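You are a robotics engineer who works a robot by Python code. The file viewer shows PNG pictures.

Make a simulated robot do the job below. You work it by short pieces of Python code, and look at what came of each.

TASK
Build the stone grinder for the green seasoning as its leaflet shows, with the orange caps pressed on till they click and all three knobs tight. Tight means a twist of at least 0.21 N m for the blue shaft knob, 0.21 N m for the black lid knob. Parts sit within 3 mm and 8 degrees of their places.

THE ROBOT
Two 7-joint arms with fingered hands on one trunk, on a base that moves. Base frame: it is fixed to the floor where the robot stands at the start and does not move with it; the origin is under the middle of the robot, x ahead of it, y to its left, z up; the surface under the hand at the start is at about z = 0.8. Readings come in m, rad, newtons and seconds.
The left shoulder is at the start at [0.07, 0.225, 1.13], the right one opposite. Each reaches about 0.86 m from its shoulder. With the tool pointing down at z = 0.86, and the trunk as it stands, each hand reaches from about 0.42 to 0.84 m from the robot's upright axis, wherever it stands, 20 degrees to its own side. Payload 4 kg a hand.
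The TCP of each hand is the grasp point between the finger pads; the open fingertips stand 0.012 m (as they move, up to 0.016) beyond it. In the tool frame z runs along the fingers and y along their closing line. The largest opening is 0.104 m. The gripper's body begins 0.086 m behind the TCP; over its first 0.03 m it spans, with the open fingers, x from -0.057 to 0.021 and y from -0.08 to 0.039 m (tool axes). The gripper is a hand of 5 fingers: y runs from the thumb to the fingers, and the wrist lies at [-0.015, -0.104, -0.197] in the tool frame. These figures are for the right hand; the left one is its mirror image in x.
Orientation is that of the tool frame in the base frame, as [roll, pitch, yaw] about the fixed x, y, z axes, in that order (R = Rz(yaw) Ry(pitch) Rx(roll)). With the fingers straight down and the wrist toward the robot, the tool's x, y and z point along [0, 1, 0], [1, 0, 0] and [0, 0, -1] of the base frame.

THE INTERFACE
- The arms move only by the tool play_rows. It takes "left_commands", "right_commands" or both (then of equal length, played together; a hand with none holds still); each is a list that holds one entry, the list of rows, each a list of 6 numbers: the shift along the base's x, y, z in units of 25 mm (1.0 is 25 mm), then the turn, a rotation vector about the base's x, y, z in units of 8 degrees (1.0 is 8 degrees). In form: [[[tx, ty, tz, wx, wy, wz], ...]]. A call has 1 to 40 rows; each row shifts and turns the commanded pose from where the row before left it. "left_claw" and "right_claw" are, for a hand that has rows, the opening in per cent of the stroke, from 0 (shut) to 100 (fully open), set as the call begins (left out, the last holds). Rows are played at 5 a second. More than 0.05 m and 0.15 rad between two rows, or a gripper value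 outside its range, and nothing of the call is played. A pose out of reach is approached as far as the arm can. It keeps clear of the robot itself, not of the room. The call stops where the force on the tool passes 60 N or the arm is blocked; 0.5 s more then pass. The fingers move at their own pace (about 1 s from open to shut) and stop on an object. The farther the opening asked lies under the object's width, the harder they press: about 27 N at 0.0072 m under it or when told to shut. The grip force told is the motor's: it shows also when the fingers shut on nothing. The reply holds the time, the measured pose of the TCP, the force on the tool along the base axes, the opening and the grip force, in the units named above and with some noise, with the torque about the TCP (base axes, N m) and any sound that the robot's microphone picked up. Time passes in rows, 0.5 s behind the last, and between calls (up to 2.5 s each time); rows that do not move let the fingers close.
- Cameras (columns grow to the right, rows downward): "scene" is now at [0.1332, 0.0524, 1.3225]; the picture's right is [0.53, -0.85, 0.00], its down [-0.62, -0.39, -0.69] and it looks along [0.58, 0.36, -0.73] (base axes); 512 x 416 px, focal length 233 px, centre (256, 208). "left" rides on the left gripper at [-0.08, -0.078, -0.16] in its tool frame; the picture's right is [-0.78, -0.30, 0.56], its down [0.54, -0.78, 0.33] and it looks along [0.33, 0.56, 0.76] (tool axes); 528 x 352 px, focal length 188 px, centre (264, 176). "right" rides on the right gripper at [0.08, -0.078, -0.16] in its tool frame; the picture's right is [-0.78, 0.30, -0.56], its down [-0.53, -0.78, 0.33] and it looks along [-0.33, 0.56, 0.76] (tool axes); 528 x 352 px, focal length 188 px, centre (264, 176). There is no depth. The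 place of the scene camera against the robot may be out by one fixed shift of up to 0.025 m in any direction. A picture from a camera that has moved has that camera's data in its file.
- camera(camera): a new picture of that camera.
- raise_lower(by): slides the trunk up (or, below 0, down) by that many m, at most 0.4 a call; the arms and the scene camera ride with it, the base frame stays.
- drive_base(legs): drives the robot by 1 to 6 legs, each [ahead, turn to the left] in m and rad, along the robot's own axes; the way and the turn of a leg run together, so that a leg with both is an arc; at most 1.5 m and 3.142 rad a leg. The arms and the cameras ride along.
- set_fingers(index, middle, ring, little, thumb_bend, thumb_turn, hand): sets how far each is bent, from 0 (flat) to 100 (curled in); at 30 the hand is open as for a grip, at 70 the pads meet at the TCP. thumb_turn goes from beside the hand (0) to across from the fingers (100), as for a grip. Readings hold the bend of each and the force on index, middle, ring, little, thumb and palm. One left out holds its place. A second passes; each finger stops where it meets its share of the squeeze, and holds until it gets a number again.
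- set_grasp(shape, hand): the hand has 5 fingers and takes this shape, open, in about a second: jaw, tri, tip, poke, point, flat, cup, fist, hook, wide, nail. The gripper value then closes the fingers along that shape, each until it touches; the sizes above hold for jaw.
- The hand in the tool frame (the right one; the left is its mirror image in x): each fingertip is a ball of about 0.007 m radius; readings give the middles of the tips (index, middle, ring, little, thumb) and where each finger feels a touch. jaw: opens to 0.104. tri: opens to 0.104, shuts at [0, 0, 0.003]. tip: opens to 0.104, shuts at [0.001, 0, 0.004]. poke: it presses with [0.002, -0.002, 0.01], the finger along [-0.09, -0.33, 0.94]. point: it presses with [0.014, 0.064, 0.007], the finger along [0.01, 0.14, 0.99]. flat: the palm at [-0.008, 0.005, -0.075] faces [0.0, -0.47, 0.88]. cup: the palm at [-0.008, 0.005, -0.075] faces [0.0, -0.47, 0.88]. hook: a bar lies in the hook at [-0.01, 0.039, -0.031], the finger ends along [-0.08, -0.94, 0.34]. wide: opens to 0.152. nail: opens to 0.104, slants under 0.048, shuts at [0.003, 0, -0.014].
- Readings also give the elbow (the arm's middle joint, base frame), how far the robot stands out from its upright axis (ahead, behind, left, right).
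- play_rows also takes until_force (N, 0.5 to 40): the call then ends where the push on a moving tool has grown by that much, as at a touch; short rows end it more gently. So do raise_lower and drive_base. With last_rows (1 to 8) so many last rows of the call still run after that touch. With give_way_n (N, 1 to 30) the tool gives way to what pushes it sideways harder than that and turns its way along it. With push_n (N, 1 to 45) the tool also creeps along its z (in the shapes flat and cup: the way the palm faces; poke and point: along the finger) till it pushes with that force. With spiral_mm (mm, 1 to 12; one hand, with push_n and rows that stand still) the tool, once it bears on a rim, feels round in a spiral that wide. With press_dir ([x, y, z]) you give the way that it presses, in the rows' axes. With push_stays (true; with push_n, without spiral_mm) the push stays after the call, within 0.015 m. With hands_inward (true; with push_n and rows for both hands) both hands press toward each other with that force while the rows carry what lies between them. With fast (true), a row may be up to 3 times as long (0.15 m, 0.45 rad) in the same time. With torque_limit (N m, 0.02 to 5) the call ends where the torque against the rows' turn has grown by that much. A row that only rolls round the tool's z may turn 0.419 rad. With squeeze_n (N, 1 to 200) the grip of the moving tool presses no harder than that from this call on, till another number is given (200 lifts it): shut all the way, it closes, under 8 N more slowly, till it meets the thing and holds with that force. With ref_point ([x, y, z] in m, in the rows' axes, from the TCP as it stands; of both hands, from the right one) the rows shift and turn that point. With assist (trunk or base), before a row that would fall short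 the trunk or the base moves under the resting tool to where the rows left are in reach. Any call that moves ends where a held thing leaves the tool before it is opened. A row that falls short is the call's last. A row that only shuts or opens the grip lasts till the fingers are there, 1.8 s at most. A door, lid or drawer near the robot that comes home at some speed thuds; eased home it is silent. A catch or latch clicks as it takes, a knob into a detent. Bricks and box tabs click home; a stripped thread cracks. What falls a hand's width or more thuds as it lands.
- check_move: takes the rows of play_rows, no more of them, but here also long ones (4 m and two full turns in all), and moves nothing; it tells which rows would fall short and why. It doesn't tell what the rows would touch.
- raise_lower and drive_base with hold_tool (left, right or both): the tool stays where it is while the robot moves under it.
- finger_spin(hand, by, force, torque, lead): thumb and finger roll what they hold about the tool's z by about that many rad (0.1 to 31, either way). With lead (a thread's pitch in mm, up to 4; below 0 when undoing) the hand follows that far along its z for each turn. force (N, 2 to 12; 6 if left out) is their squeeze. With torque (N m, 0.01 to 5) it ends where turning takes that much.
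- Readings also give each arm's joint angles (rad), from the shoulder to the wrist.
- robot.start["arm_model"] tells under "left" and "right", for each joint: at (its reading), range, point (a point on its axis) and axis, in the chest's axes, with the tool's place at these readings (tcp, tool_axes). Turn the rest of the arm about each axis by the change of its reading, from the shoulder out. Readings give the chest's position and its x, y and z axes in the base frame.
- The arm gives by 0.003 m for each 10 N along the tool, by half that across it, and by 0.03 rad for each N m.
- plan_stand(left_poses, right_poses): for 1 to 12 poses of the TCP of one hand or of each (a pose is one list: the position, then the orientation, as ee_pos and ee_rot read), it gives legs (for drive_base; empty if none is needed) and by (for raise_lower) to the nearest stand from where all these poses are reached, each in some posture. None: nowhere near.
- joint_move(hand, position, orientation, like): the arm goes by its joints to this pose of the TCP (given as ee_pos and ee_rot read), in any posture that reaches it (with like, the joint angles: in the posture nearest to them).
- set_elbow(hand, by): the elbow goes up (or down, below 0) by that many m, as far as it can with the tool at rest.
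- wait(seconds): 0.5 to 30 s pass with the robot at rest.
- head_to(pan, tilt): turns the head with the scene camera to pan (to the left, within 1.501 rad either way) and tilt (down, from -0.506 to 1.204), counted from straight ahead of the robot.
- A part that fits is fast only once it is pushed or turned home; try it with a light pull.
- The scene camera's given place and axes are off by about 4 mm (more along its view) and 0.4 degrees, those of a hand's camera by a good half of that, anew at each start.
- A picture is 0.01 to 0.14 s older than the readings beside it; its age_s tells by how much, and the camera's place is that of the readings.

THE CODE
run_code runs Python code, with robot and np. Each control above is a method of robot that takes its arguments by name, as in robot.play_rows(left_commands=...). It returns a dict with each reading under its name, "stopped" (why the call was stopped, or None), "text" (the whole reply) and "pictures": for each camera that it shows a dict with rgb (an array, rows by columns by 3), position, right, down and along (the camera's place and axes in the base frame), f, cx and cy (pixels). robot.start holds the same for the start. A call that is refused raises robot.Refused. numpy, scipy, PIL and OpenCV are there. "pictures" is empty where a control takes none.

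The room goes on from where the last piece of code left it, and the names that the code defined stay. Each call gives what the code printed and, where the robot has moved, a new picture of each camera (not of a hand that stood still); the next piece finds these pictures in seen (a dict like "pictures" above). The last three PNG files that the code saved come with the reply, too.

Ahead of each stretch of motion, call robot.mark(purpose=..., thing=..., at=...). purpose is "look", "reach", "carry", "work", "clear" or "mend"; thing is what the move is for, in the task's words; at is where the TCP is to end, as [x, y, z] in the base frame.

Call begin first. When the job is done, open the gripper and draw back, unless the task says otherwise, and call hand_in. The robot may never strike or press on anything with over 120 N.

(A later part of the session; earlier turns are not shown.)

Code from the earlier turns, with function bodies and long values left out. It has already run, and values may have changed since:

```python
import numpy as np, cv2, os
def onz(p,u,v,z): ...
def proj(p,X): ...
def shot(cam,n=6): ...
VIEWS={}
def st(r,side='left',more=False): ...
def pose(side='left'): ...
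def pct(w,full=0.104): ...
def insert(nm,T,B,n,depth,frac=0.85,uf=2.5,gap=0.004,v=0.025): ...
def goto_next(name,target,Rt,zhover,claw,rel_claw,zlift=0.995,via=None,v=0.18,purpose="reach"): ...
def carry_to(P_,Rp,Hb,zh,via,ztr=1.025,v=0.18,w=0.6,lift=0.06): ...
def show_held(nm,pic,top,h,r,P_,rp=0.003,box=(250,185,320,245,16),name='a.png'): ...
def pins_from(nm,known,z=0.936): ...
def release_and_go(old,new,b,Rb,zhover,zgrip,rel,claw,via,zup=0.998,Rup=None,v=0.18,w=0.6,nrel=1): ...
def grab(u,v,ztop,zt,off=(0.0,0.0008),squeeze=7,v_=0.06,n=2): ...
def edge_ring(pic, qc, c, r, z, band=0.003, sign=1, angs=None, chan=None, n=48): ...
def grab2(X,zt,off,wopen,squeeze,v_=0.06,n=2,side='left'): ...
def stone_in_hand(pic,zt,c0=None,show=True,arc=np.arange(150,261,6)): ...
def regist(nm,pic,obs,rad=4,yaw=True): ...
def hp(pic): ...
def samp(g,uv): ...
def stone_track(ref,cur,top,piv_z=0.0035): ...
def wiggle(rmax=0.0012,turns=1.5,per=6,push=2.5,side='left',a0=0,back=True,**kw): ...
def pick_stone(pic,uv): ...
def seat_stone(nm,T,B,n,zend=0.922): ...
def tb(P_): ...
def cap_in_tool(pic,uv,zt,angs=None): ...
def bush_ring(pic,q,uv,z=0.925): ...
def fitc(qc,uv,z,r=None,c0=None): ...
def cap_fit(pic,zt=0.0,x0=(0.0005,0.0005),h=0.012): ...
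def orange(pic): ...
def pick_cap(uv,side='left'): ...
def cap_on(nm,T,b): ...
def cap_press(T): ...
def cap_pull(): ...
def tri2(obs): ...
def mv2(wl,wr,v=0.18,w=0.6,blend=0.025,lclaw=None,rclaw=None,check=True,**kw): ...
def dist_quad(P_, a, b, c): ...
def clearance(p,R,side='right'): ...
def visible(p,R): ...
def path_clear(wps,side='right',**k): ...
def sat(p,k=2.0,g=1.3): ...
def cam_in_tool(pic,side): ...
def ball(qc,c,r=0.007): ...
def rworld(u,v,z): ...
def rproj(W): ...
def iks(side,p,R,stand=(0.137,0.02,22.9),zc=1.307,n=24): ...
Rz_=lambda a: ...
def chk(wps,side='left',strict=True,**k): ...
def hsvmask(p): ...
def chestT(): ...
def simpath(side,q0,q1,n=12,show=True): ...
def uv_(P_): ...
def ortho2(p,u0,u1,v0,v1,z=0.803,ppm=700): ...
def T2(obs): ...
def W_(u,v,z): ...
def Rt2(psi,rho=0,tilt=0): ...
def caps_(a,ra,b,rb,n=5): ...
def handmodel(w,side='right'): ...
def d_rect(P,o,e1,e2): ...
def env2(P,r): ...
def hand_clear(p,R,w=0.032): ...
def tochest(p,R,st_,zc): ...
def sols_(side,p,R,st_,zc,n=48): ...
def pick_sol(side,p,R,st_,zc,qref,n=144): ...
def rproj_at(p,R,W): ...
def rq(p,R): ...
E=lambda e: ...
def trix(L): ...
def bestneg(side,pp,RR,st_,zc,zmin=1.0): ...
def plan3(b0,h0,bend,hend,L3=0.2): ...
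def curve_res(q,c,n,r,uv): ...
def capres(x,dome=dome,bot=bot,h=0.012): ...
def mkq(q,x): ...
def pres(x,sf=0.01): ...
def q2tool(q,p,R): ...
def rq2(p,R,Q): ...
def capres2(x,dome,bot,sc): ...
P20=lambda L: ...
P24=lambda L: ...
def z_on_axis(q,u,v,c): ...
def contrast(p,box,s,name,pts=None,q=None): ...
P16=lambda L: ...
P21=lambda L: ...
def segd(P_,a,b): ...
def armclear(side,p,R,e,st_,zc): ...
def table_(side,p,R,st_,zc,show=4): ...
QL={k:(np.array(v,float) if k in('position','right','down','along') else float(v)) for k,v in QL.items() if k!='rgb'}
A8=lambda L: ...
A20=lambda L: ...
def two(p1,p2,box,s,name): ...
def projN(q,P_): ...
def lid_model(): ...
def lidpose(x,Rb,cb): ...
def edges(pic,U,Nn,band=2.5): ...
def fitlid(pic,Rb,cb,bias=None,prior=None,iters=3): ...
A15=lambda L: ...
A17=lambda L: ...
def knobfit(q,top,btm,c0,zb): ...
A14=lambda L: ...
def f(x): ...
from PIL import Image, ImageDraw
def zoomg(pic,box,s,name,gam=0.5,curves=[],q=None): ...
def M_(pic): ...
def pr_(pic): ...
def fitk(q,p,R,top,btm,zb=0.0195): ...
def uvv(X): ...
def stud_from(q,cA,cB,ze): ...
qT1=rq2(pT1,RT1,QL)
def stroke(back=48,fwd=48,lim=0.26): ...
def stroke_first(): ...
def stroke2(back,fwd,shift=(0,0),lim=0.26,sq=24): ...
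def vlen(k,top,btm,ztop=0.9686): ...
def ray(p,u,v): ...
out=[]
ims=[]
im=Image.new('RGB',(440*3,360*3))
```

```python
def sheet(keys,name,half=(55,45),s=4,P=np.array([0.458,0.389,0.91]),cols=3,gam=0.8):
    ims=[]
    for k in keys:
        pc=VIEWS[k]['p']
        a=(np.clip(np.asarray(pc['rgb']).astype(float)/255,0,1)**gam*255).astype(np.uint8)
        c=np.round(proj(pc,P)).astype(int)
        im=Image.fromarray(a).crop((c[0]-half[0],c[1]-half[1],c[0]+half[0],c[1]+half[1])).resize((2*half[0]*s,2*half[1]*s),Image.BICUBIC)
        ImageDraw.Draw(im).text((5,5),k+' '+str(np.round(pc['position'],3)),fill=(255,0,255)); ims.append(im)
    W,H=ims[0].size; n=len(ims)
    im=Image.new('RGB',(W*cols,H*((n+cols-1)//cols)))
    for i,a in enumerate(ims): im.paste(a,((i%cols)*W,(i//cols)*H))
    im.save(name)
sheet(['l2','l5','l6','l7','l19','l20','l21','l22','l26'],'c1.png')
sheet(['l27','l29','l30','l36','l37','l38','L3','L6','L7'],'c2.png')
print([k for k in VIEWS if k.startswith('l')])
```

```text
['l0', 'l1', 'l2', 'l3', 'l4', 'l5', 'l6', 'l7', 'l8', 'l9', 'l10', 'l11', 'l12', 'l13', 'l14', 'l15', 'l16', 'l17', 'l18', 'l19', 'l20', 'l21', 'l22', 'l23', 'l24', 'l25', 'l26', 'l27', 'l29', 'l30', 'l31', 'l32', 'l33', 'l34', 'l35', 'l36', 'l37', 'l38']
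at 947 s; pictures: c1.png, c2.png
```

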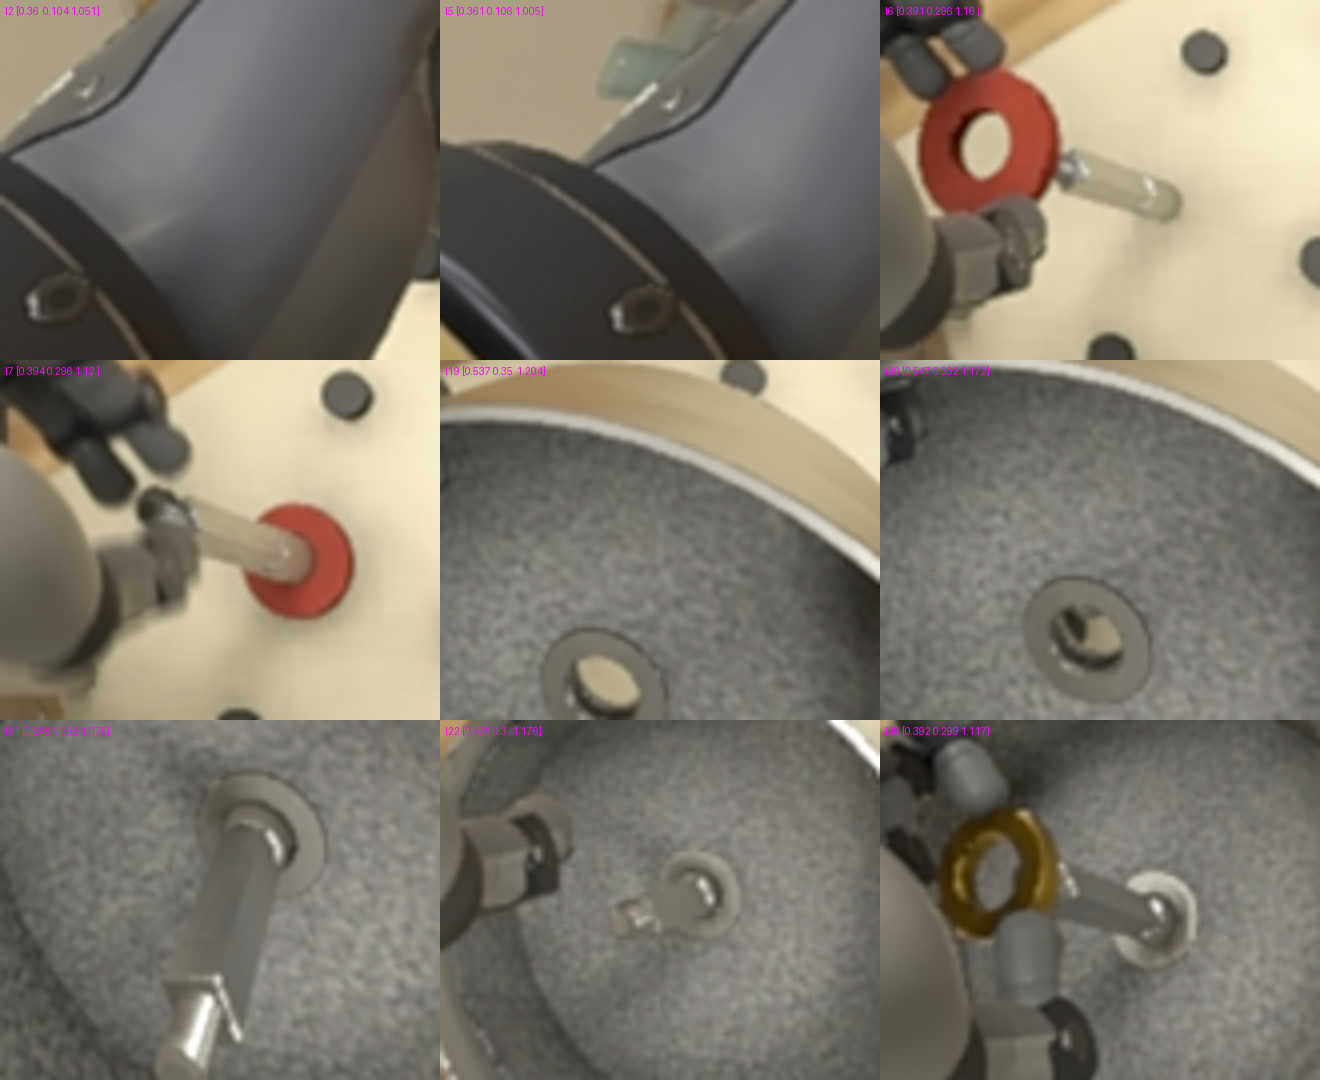

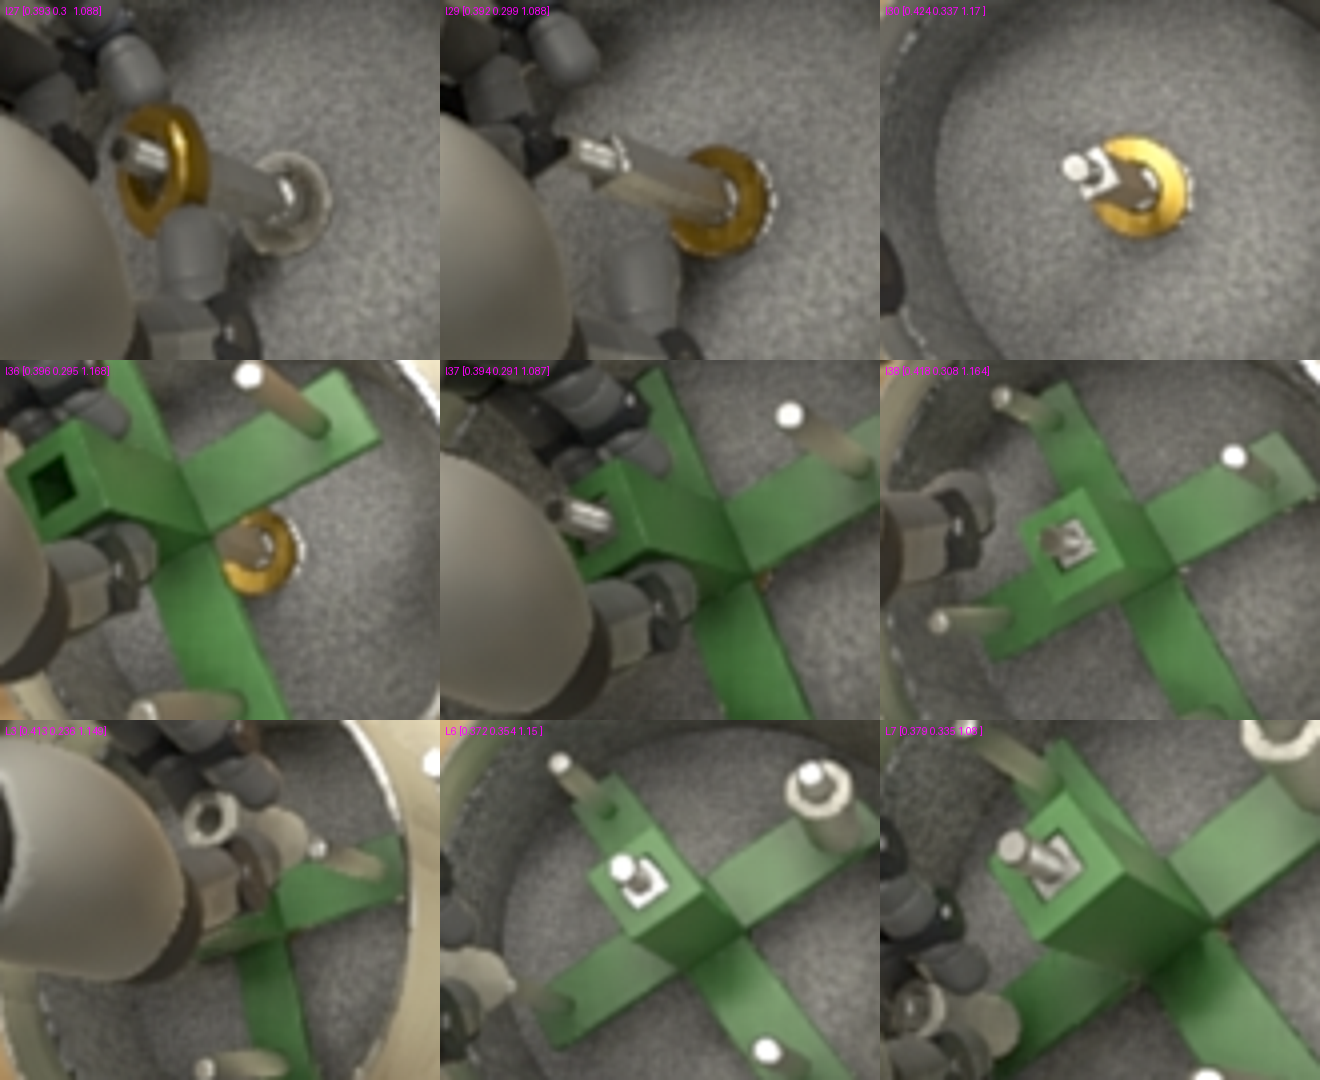

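```python
sheet(['L55','L58','L59','L60','L62','L65','L67','L68','L63'],'c1.png',half=(44,44),s=5,P=np.array([0.458,0.389,0.972]),gam=1.0)
sheet(['L7','L20','l29'],'c2.png',half=(22,22),s=10,P=np.array([0.458,0.389,0.945]),gam=0.9)
```

```text
at 947 s; pictures: c1.png, c2.png
```

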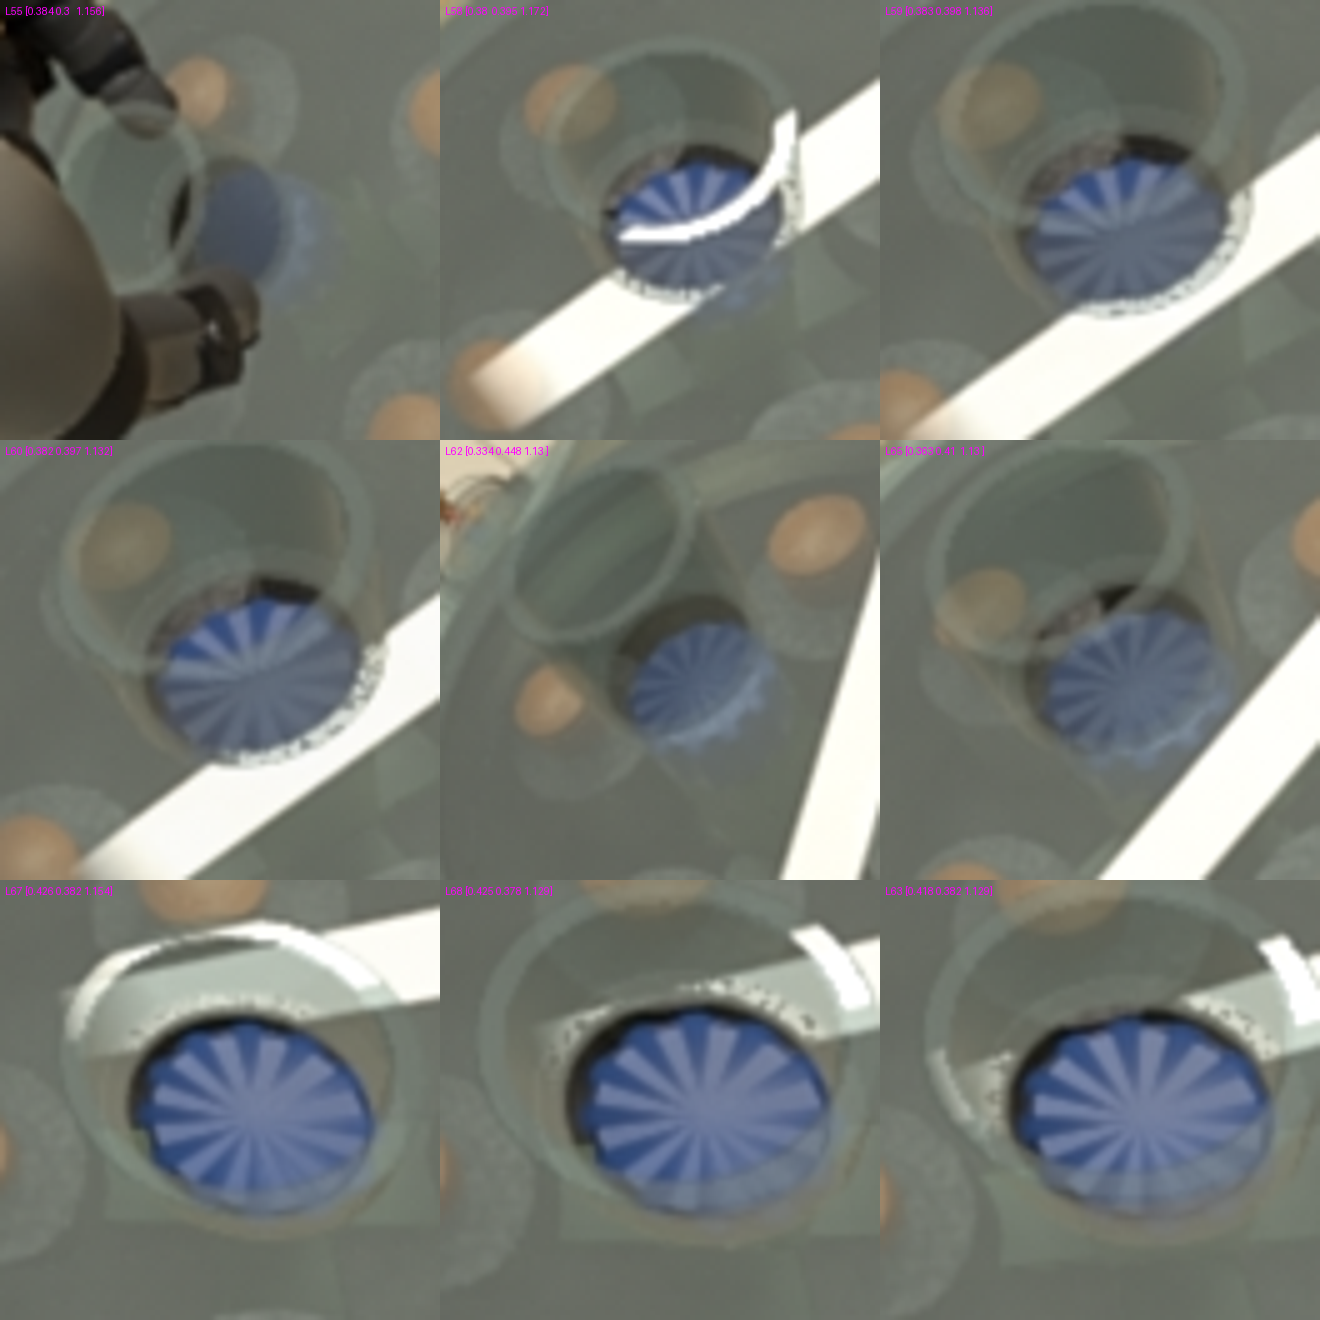

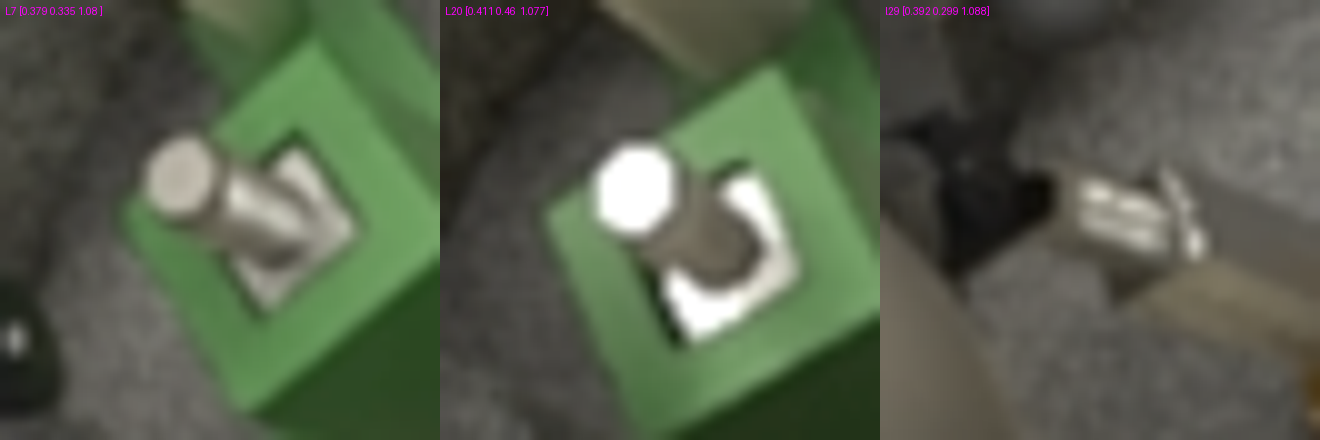

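```python
for i,k in enumerate(['l23','L30','L1']):
    a=(np.clip(np.asarray(VIEWS[k]['p']['rgb']).astype(float)/255,0,1)**0.8*255).astype(np.uint8)
    Image.fromarray(a).resize((1056,704),Image.LANCZOS).save('c%d.png'%(i+1))
```

```text
at 947 s; pictures: c1.png, c2.png, c3.png
```

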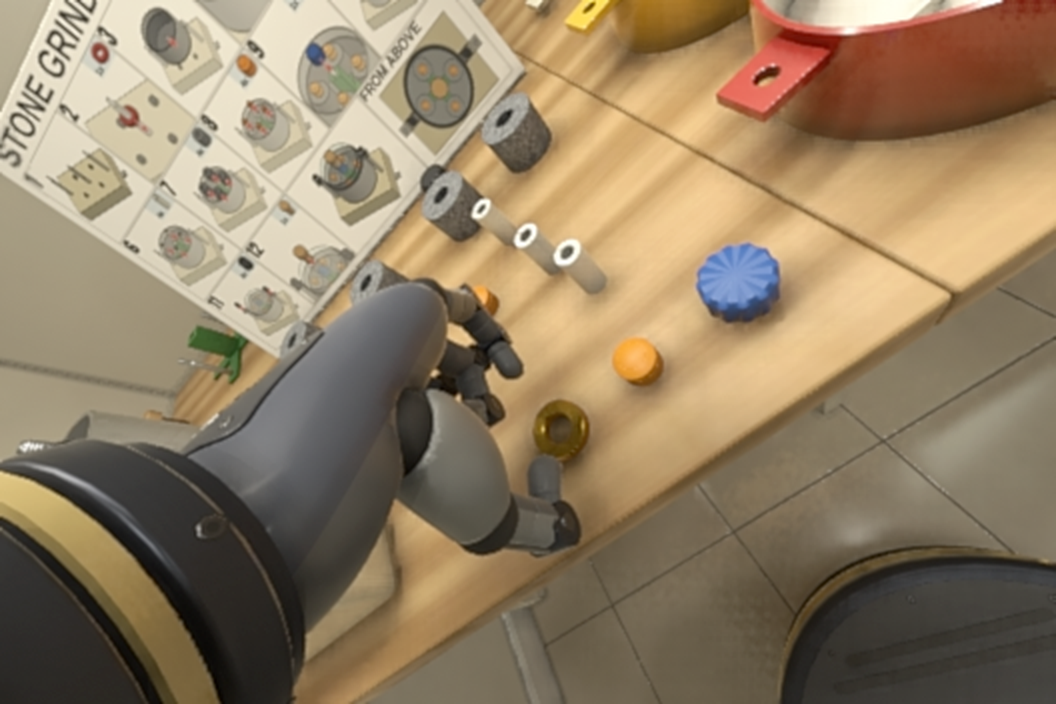

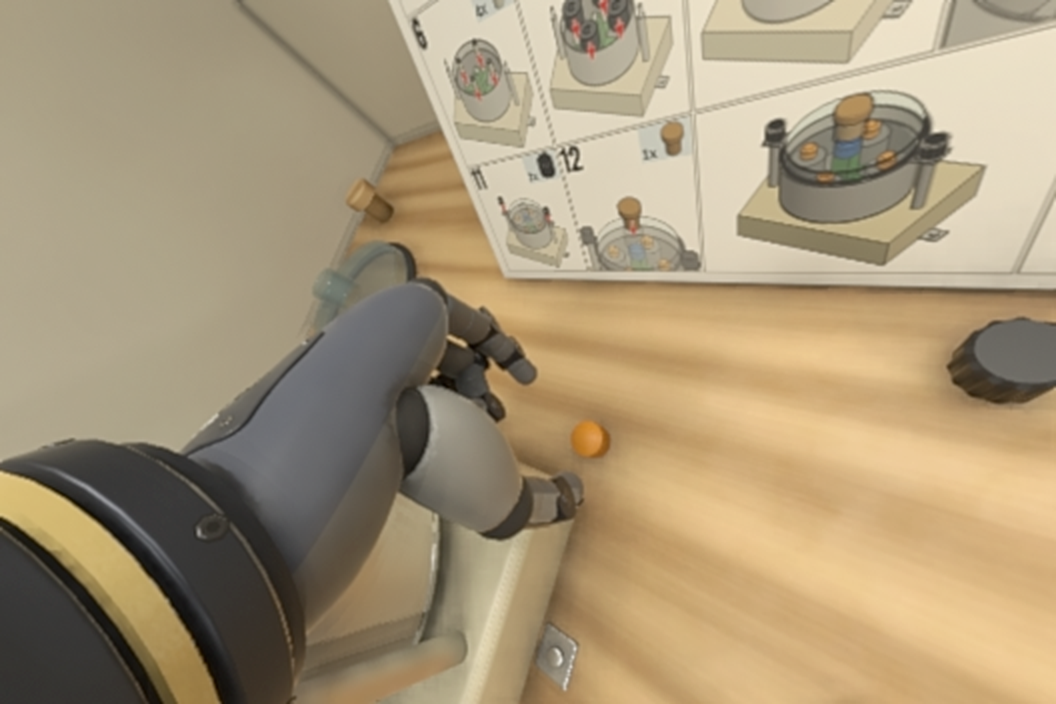

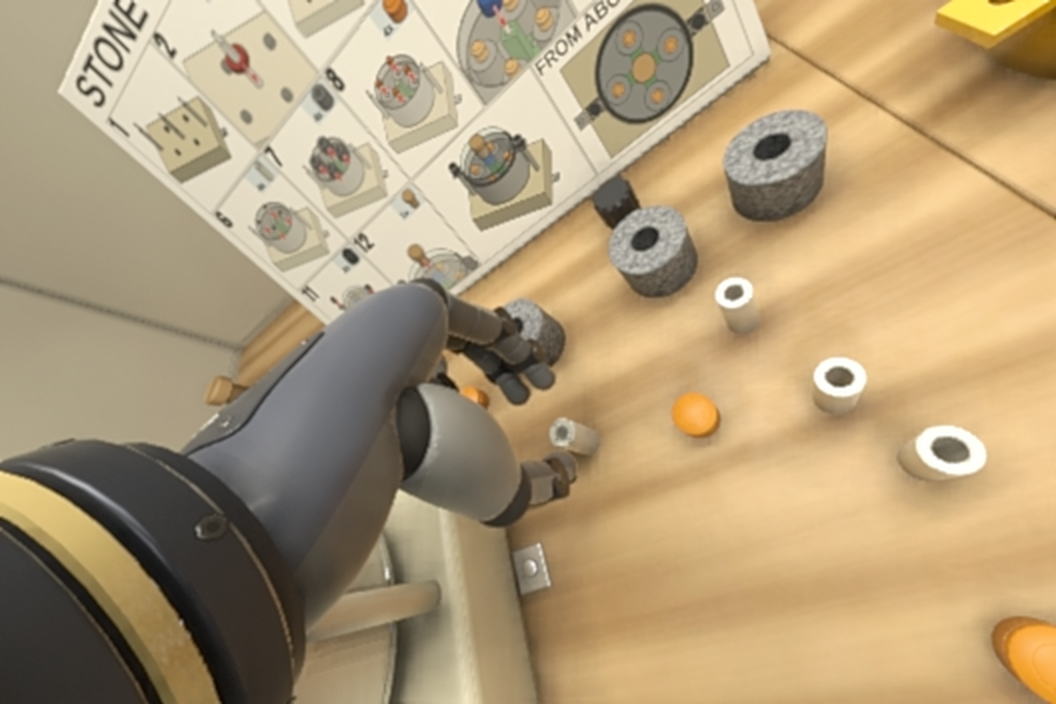

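```python
def gridimg(k,box,s,name,pts=None):
    a=np.asarray(VIEWS[k]['p']['rgb']).astype(np.uint8)[box[1]:box[3],box[0]:box[2]]
    im=Image.fromarray(a).resize((a.shape[1]*s,a.shape[0]*s),Image.BICUBIC); d=ImageDraw.Draw(im)
    for x in range((box[0]//20+1)*20,box[2],20): d.line([((x-box[0])*s,0),((x-box[0])*s,8)],fill=(255,0,255)); d.text(((x-box[0])*s+1,8),str(x),fill=(255,0,255))
    for y in range((box[1]//20+1)*20,box[3],20): d.line([(0,(y-box[1])*s),(8,(y-box[1])*s)],fill=(255,0,255)); d.text((9,(y-box[1])*s),str(y),fill=(255,0,255))
    if pts is not None:
        for P,col in pts:
            for u,v in P:
                x,y=(u-box[0])*s,(v-box[1])*s; d.ellipse([x-1.2,y-1.2,x+1.2,y+1.2],fill=col)
    im.save(name)
def qof(k):
    pc=VIEWS[k]['p']; p_,R_=pr_(pc); return rq2(p_,R_,QL)
q6=qof('L26')
anch=[(np.array([0.4581,0.3889,0.9553]),(297.3,169.5)),(np.array([0.4727,0.2887,0.9683]),(448.8,50.5))]
for P,uv in anch: print(proj(q6,P),uv)
def circ(q,z,rad,c=(0.458,0.389)): return [proj(q,np.array([c[0]+rad*np.cos(t),c[1]+rad*np.sin(t),z])) for t in np.linspace(0,2*np.pi,90)]
gridimg('L26',(225,35,470,310),4,'c1.png',[(circ(q6,0.9455,0.082),(255,0,0)),(circ(q6,0.935,0.082),(0,255,255))])
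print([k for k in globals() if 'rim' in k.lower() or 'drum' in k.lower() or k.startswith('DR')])
```

```text
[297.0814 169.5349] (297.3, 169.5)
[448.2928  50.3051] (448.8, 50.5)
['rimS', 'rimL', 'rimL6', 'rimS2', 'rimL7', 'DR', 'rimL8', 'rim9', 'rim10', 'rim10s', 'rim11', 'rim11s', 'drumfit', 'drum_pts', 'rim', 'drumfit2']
at 947 s; pictures: c1.png
```

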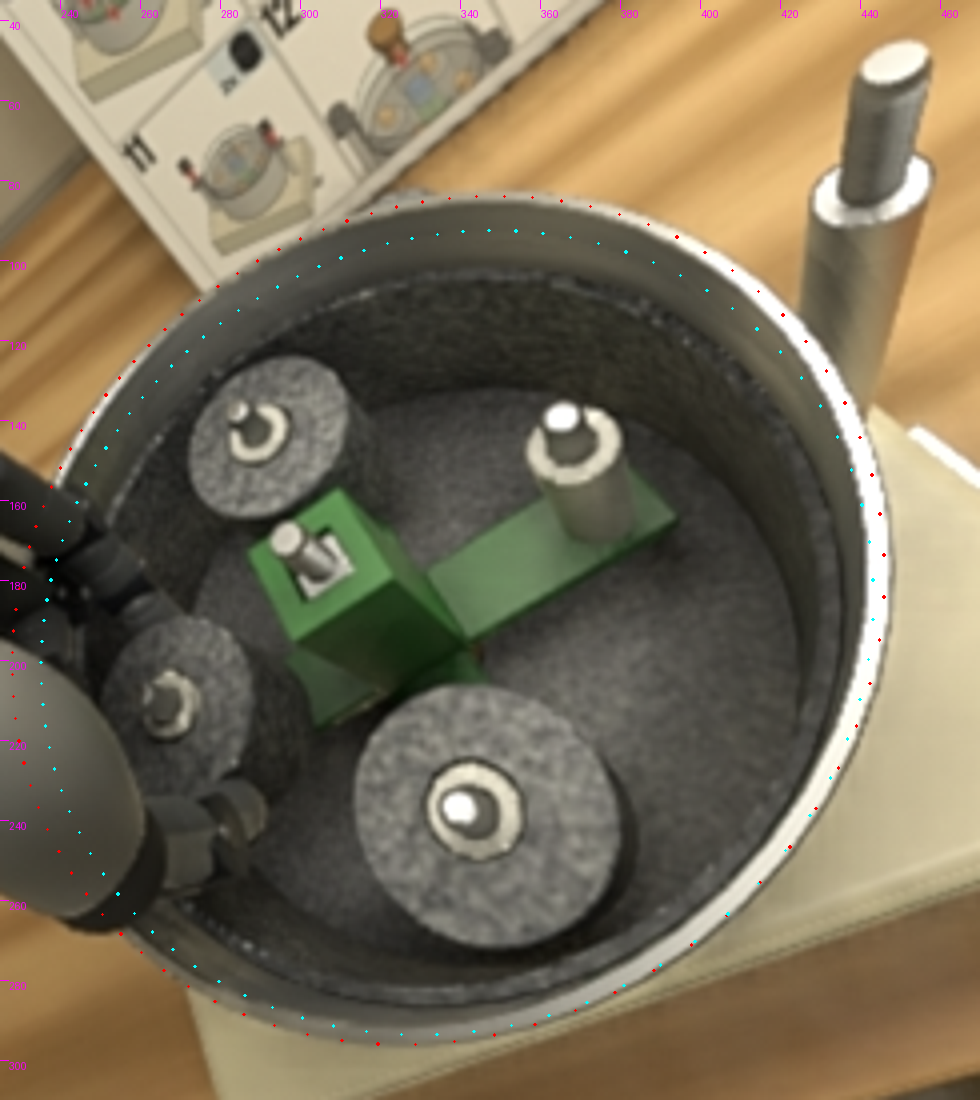

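```python
robot.mark(purpose='work',thing='black lid knob (right post): last twist',at=[0.473,0.290,0.971])
p_,R_=pose('left')
back=-(R_@np.array([0.003,0,0]))     # undo the side shifts of the last stroke
n=5
rows=[[0,0,0,0,0,0]]*2+[[back[0]/0.025/n,back[1]/0.025/n,-0.0005/0.025/n,0,0,40/8/n]]*n
r=robot.play_rows(left_commands=[rows],left_claw=pct(0.040)); st(r,'left',True)
pn=shot('left',12); pN,RN=pose('left'); qN=rq2(pN,RN,QL)
zoomg(pn,(245,180,298,240),15,'c2.png',0.4)
```

```text
t 949.9 stop None pos [0.4743, 0.2901, 0.9722] rot [-3.135, 0.009, 1.878] F [-0.7, -0.4, -0.6] T [-0.03, -0.01, 0.01] w 0.0395 gf 0.0 ff [0.0, 0.1, 0.0, 0.1, 0.0, 0.0]
    left joints allow a turn about the tool's z of : [4.538, -1.396]
   q [0.398, 0.791, -1.152, 2.115, 0.065, -1.302, 1.285] elbow [0.1636, 0.5068, 1.1951] chest [0.1232, 0.0283, 1.4212] 
   bend [55.0, 55.0, 95.0, 96.0, 56.0, 100.0] tips [[-0.0089, 0.0279, 0.0045], [0.0077, 0.0269, 0.0042], [0.0249, -0.0072, -0.0547], [0.0357, -0.0079, -0.0618], [0.0001, -0.0275, 0.003]]
at 950 s; pictures: scene, left, c2.png
```

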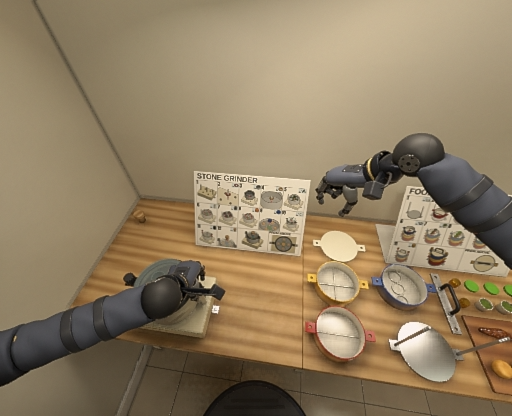

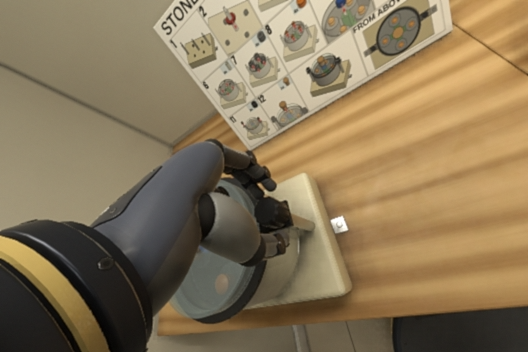

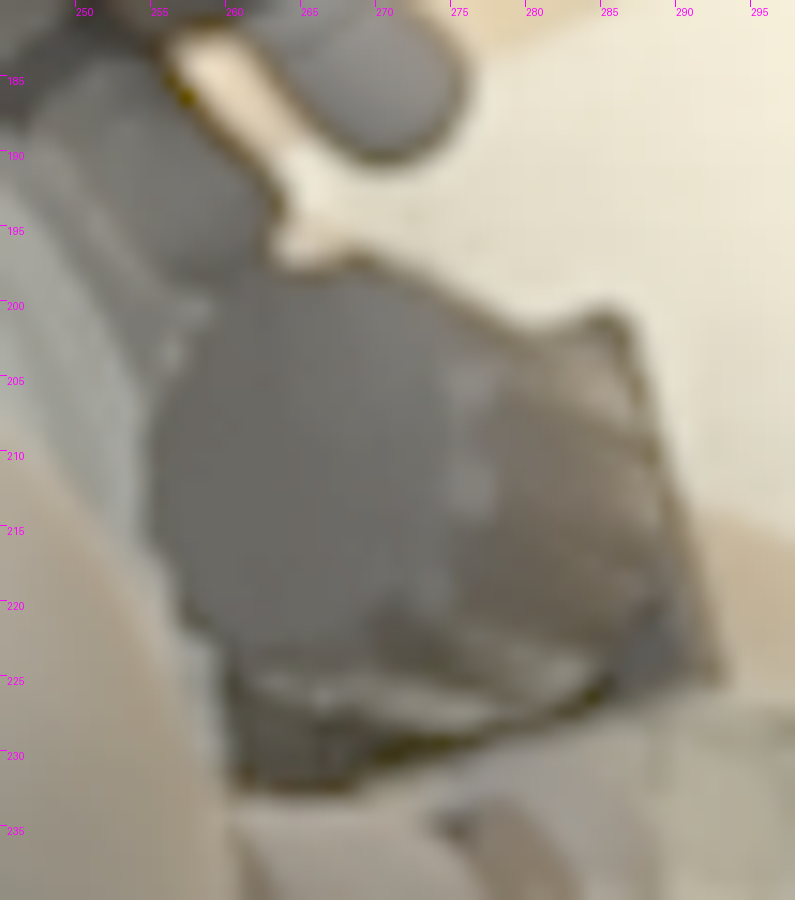

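```python
r=robot.play_rows(left_commands=[[[0,0,0,0,0,0]]*5],left_claw=0,squeeze_n=27); st(r,'left')
t=r['left_touch']; T0=r['left_ft_torque'][2]
pa=shot('left',8)
p_,R_=pose('left')
m=13
d=R_@np.array([0.0015,0,0])
if not (t[0] is None or t[1] is None or t[4] is None):
    r=robot.play_rows(left_commands=[[[d[0]/0.025/m,d[1]/0.025/m,0,0,0,-0.25]]*m],torque_limit=0.45); st(r,'left',True)
    p3,R3=pose('left'); print('  ->',r['stopped'], r.get('heard'),'psi',np.degrees(np.arctan2(R3[1,1],R3[0,1])),'F tool',R3.T@np.array(r['left_force']))
    pb=shot('left',8)
    zoomg(pa,(245,185,300,235),18,'c1.png',0.35)
    zoomg(pb,(245,185,300,235),18,'c2.png',0.35)
```

```text
t 952.0 stop None pos [0.4736, 0.2886, 0.971] rot [-3.134, 0.009, 1.871] F [-1.5, -1.5, 0.0] T [-0.01, 0.03, -0.04] w 0.0178 gf 18.9 ff [8.9, 10.7, 0.1, 0.1, 20.3, 0.0]
    left_mean force : [-0.33, -0.46, 0.11]
    left_touch : [[-0.0062, 0.0103, 0.0026], [0.0085, 0.0131, 0.0043], None, None, [0.0014, -0.013, 0.0028]]
    right_mean force : [0.05, -0.14, 0.11]
    left joints allow a turn about the tool's z of : [4.538, -1.396]
t 955.8 stop None pos [0.4748, 0.2937, 0.9703] rot [-3.139, 0.002, 1.422] F [1.3, 3.2, -1.1] T [-0.07, -0.02, -0.04] w 0.0139 gf 27.1 ff [14.0, 8.9, 0.1, 0.0, 19.2, 0.0]
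    left_touch : [[-0.0082, 0.0117, 0.0042], [0.006, 0.0084, 0.0042], None, None, [0.0086, -0.0099, -0.0002]]
    left joints allow a turn about the tool's z of : [4.014, -1.396]
   q [0.518, 0.934, -1.248, 2.084, 0.281, -0.923, 0.904] elbow [0.1622, 0.5381, 1.241] chest [0.1239, 0.03, 1.4202] 
   bend [65.0, 66.0, 100.0, 100.0, 64.0, 100.0] tips [[-0.0098, 0.0139, 0.0029], [0.0095, 0.0131, 0.0027], [0.0248, -0.0037, -0.0667], [0.0376, -0.0052, -0.0713], [0.0099, -0.0114, -0.0003]]
  -> None None psi -8.525698629081427 F tool [3.3596 0.8141 1.0912]
at 956 s; pictures: scene, left, c1.png, c2.png
```

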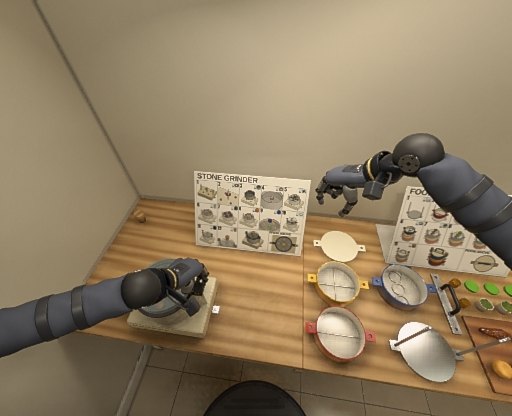

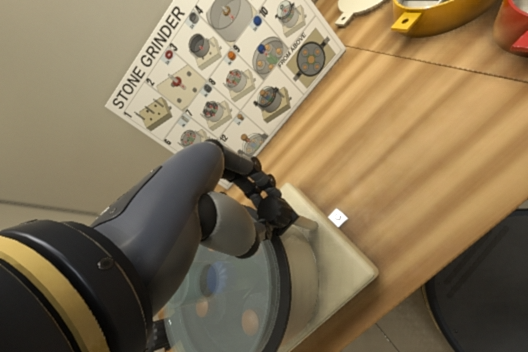

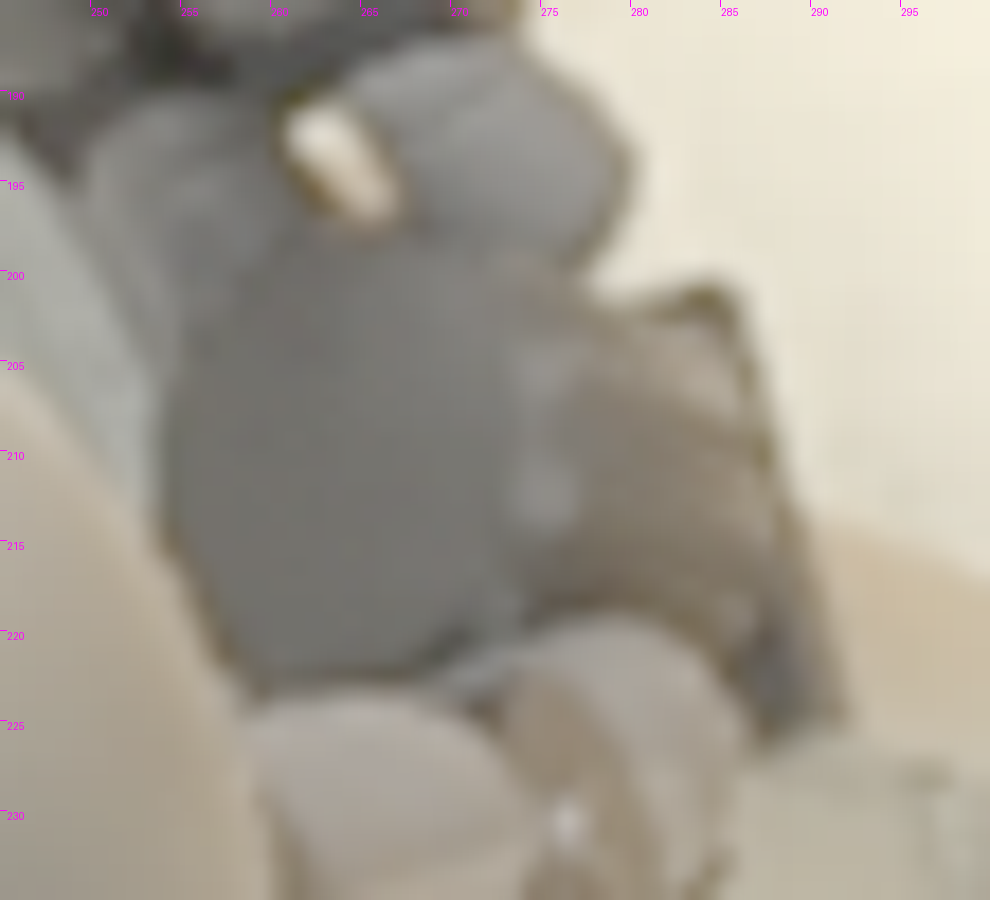

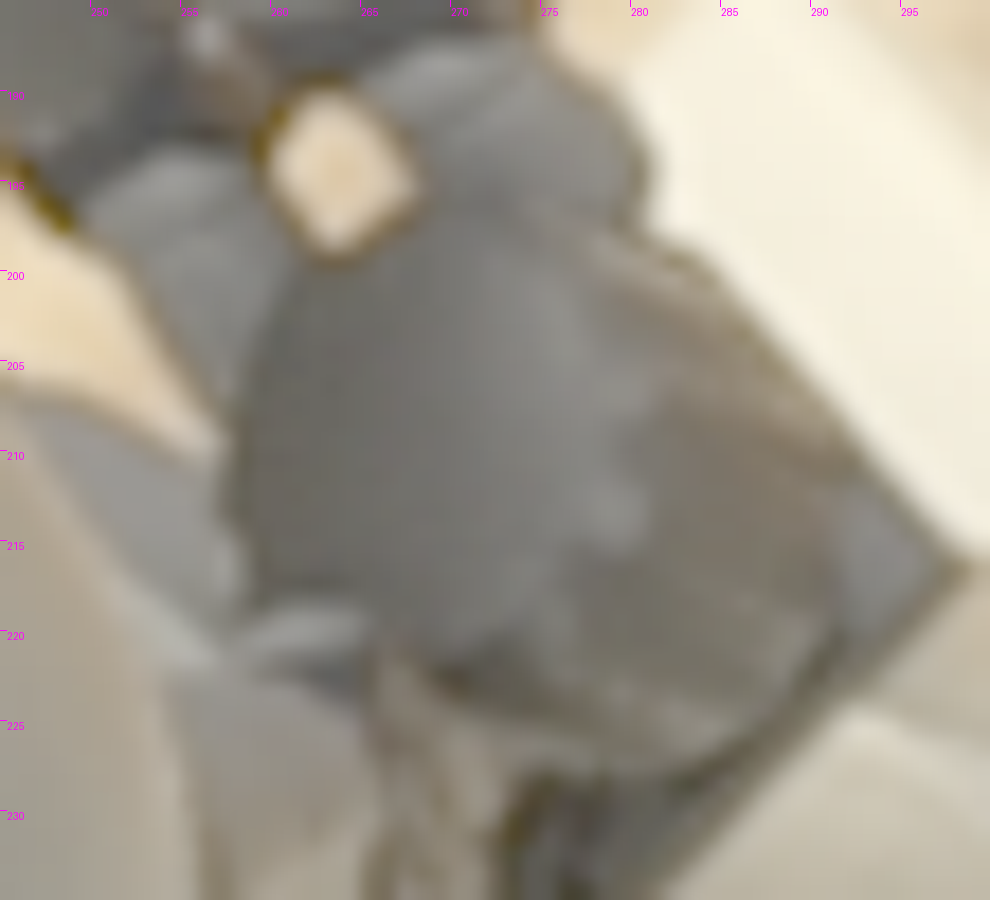

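```python
p_,R_=pose('left')
back=-(Rt2(5)@np.array([0.0015,0,0]))
n=4
rows=[[0,0,0,0,0,0]]*3+[[back[0]/0.025/n,back[1]/0.025/n,0,0,0,26/8/n]]*n
r=robot.play_rows(left_commands=[rows],left_claw=pct(0.040)); st(r,'left',True)
pn=shot('left',12); pN,RN=pose('left'); qN=rq2(pN,RN,QL)
zoomg(pn,(245,180,298,240),15,'c2.png',0.4)
```

```text
t 958.3 stop None pos [0.4726, 0.289, 0.9707] rot [-3.135, 0.011, 1.875] F [0.2, -0.2, -0.1] T [0.02, 0.06, 0.01] w 0.0404 gf 0.0 ff [0.0, 0.1, 0.1, 0.0, 0.0, 0.1]
    left joints allow a turn about the tool's z of : [4.538, -1.396]
   q [0.401, 0.792, -1.161, 2.114, 0.061, -1.297, 1.292] elbow [0.1654, 0.5036, 1.1957] chest [0.1235, 0.029, 1.4213] 
   bend [54.0, 54.0, 95.0, 96.0, 54.0, 100.0] tips [[-0.0089, 0.0268, 0.0034], [0.0094, 0.0272, 0.0037], [0.025, -0.0074, -0.0548], [0.0373, -0.0089, -0.0624], [-0.0002, -0.0277, 0.0036]]
at 958 s; pictures: scene, left, c2.png
```

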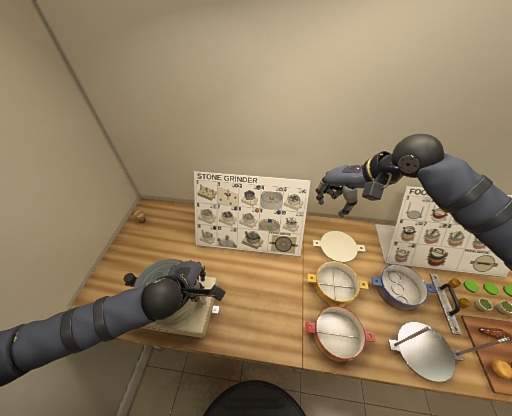

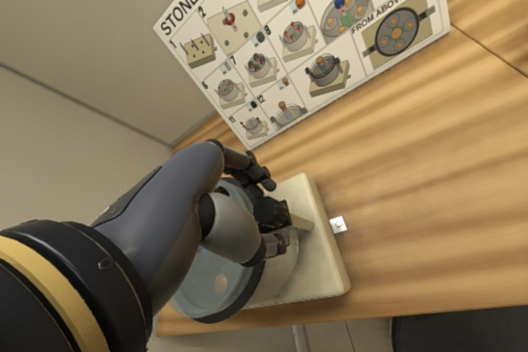

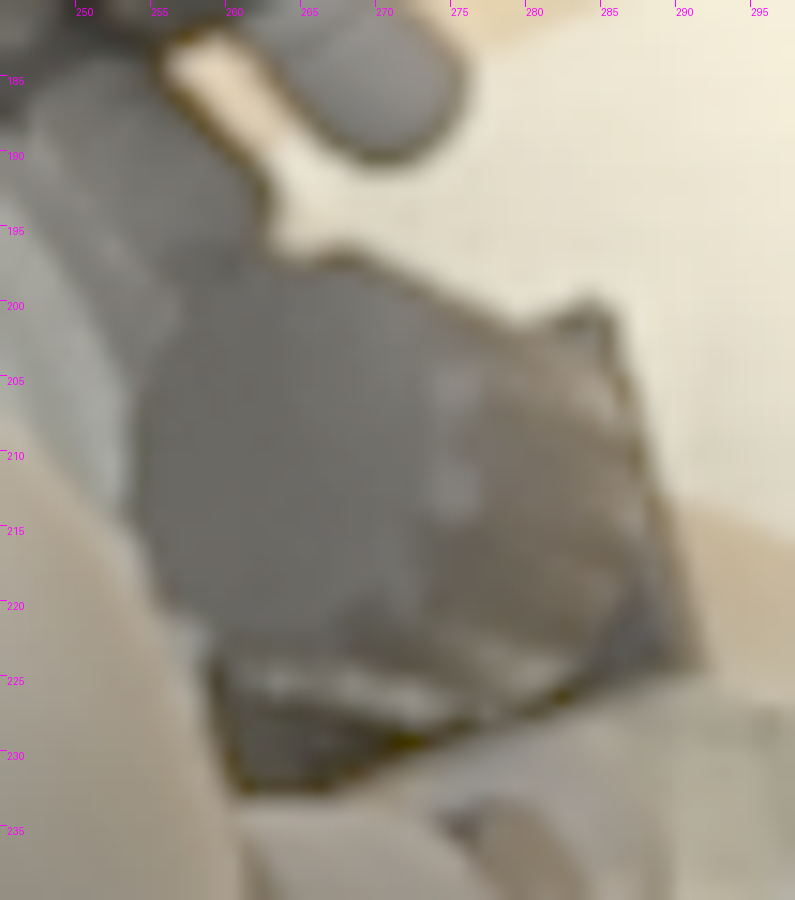

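```python
r=robot.play_rows(left_commands=[[[0,0,0,0,0,0]]*5],left_claw=0,squeeze_n=26); st(r,'left')
t=r['left_touch']
pics=[shot('left',8)]; log=[(17.4,r['left_ft_torque'][2])]
if not (t[0] is None or t[1] is None or t[4] is None):
    for m in (5,3,3):
        r=robot.play_rows(left_commands=[[[0,0,0,0,0,-0.25]]*m]); st(r,'left')
        p3,R3=pose('left'); psi=np.degrees(np.arctan2(R3[1,1],R3[0,1]))
        print('  ->',r['stopped'], r.get('heard'),'psi',round(psi,1),'F tool',np.round(R3.T@np.array(r['left_force']),1),'thumb',r['left_fingertips'][4])
        pics.append(shot('left',8)); log.append((round(psi,1),r['left_ft_torque'][2]))
        if r['left_ft_torque'][2]>=0.34 or r['left_fingertips'][4][0]>0.004: break
ims=[]
for pc in pics:
    zoomg(pc,(250,192,298,230),11,'t.png',0.35); ims.append(Image.open('t.png').copy())
W,H=ims[0].size; im=Image.new('RGB',(2*W,2*H))
for i,a in enumerate(ims): im.paste(a,((i%2)*W,(i//2)*H))
im.save('c1.png'); print(log)
import os; os.remove('t.png')
```

```text
t 960.2 stop None pos [0.473, 0.2895, 0.9705] rot [-3.136, 0.004, 1.875] F [-0.2, 0.0, -0.8] T [0.02, 0.01, -0.01] w 0.0181 gf 18.3 ff [8.0, 8.7, 0.0, 0.1, 16.8, 0.0]
    left_mean force : [0.21, 0.16, 0.05]
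    left_touch : [[-0.0073, 0.0114, 0.0037], [0.0066, 0.0133, 0.0035], None, None, [0.0006, -0.0132, 0.0037]]
    right_mean force : [-0.07, 0.02, 0.17]
    left joints allow a turn about the tool's z of : [4.538, -1.396]
t 961.7 stop None pos [0.473, 0.2889, 0.9702] rot [-3.137, 0.004, 1.701] F [-1.2, 0.5, 0.0] T [0.03, -0.01, 0.07] w 0.0171 gf 26.0 ff [10.2, 12.4, 0.0, 0.0, 21.1, 0.0]
    left_touch : [[-0.0055, 0.0105, 0.0037], [0.0075, 0.0132, 0.0043], None, None, [-0.0005, -0.0134, 0.0032]]
    left joints allow a turn about the tool's z of : [4.363, -1.571]
  -> None None psi 7.5 F tool [ 0.7 -1.1  0. ] thumb [-0.0016, -0.0183, 0.0027]
t 962.6 stop None pos [0.4727, 0.2885, 0.9707] rot [-3.136, 0.006, 1.6] F [-2.3, -1.2, -0.1] T [0.02, -0.02, 0.12] w 0.0169 gf 25.9 ff [9.3, 13.0, 0.0, 0.0, 25.0, 0.0]
    left_touch : [[-0.007, 0.0102, 0.0034], [0.0091, 0.0117, 0.0028], None, None, [-0.002, -0.0133, 0.0027]]
    left joints allow a turn about the tool's z of : [4.189, -1.222]
  -> None None psi 1.7 F tool [-1.1 -2.3  0.1] thumb [-0.0033, -0.017, 0.0035]
t 963.5 stop None pos [0.4725, 0.2885, 0.9708] rot [-3.134, 0.008, 1.497] F [-2.8, -0.7, 0.3] T [0.01, -0.01, 0.26] w 0.0164 gf 25.9 ff [9.4, 14.7, 0.1, 0.0, 27.3, 0.0]
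    left_touch : [[-0.007, 0.0093, 0.0036], [0.0099, 0.0126, 0.0023], None, None, [-0.0023, -0.0122, 0.0034]]
    left joints allow a turn about the tool's z of : [4.014, -1.745]
  -> None None psi -4.2 F tool [-0.9 -2.7 -0.3] thumb [-0.0037, -0.0164, 0.0034]
[(17.4, -0.01), (np.float64(7.5), 0.07), (np.float64(1.7), 0.12), (np.float64(-4.2), 0.26)]
at 963 s; pictures: scene, left, c1.png
```

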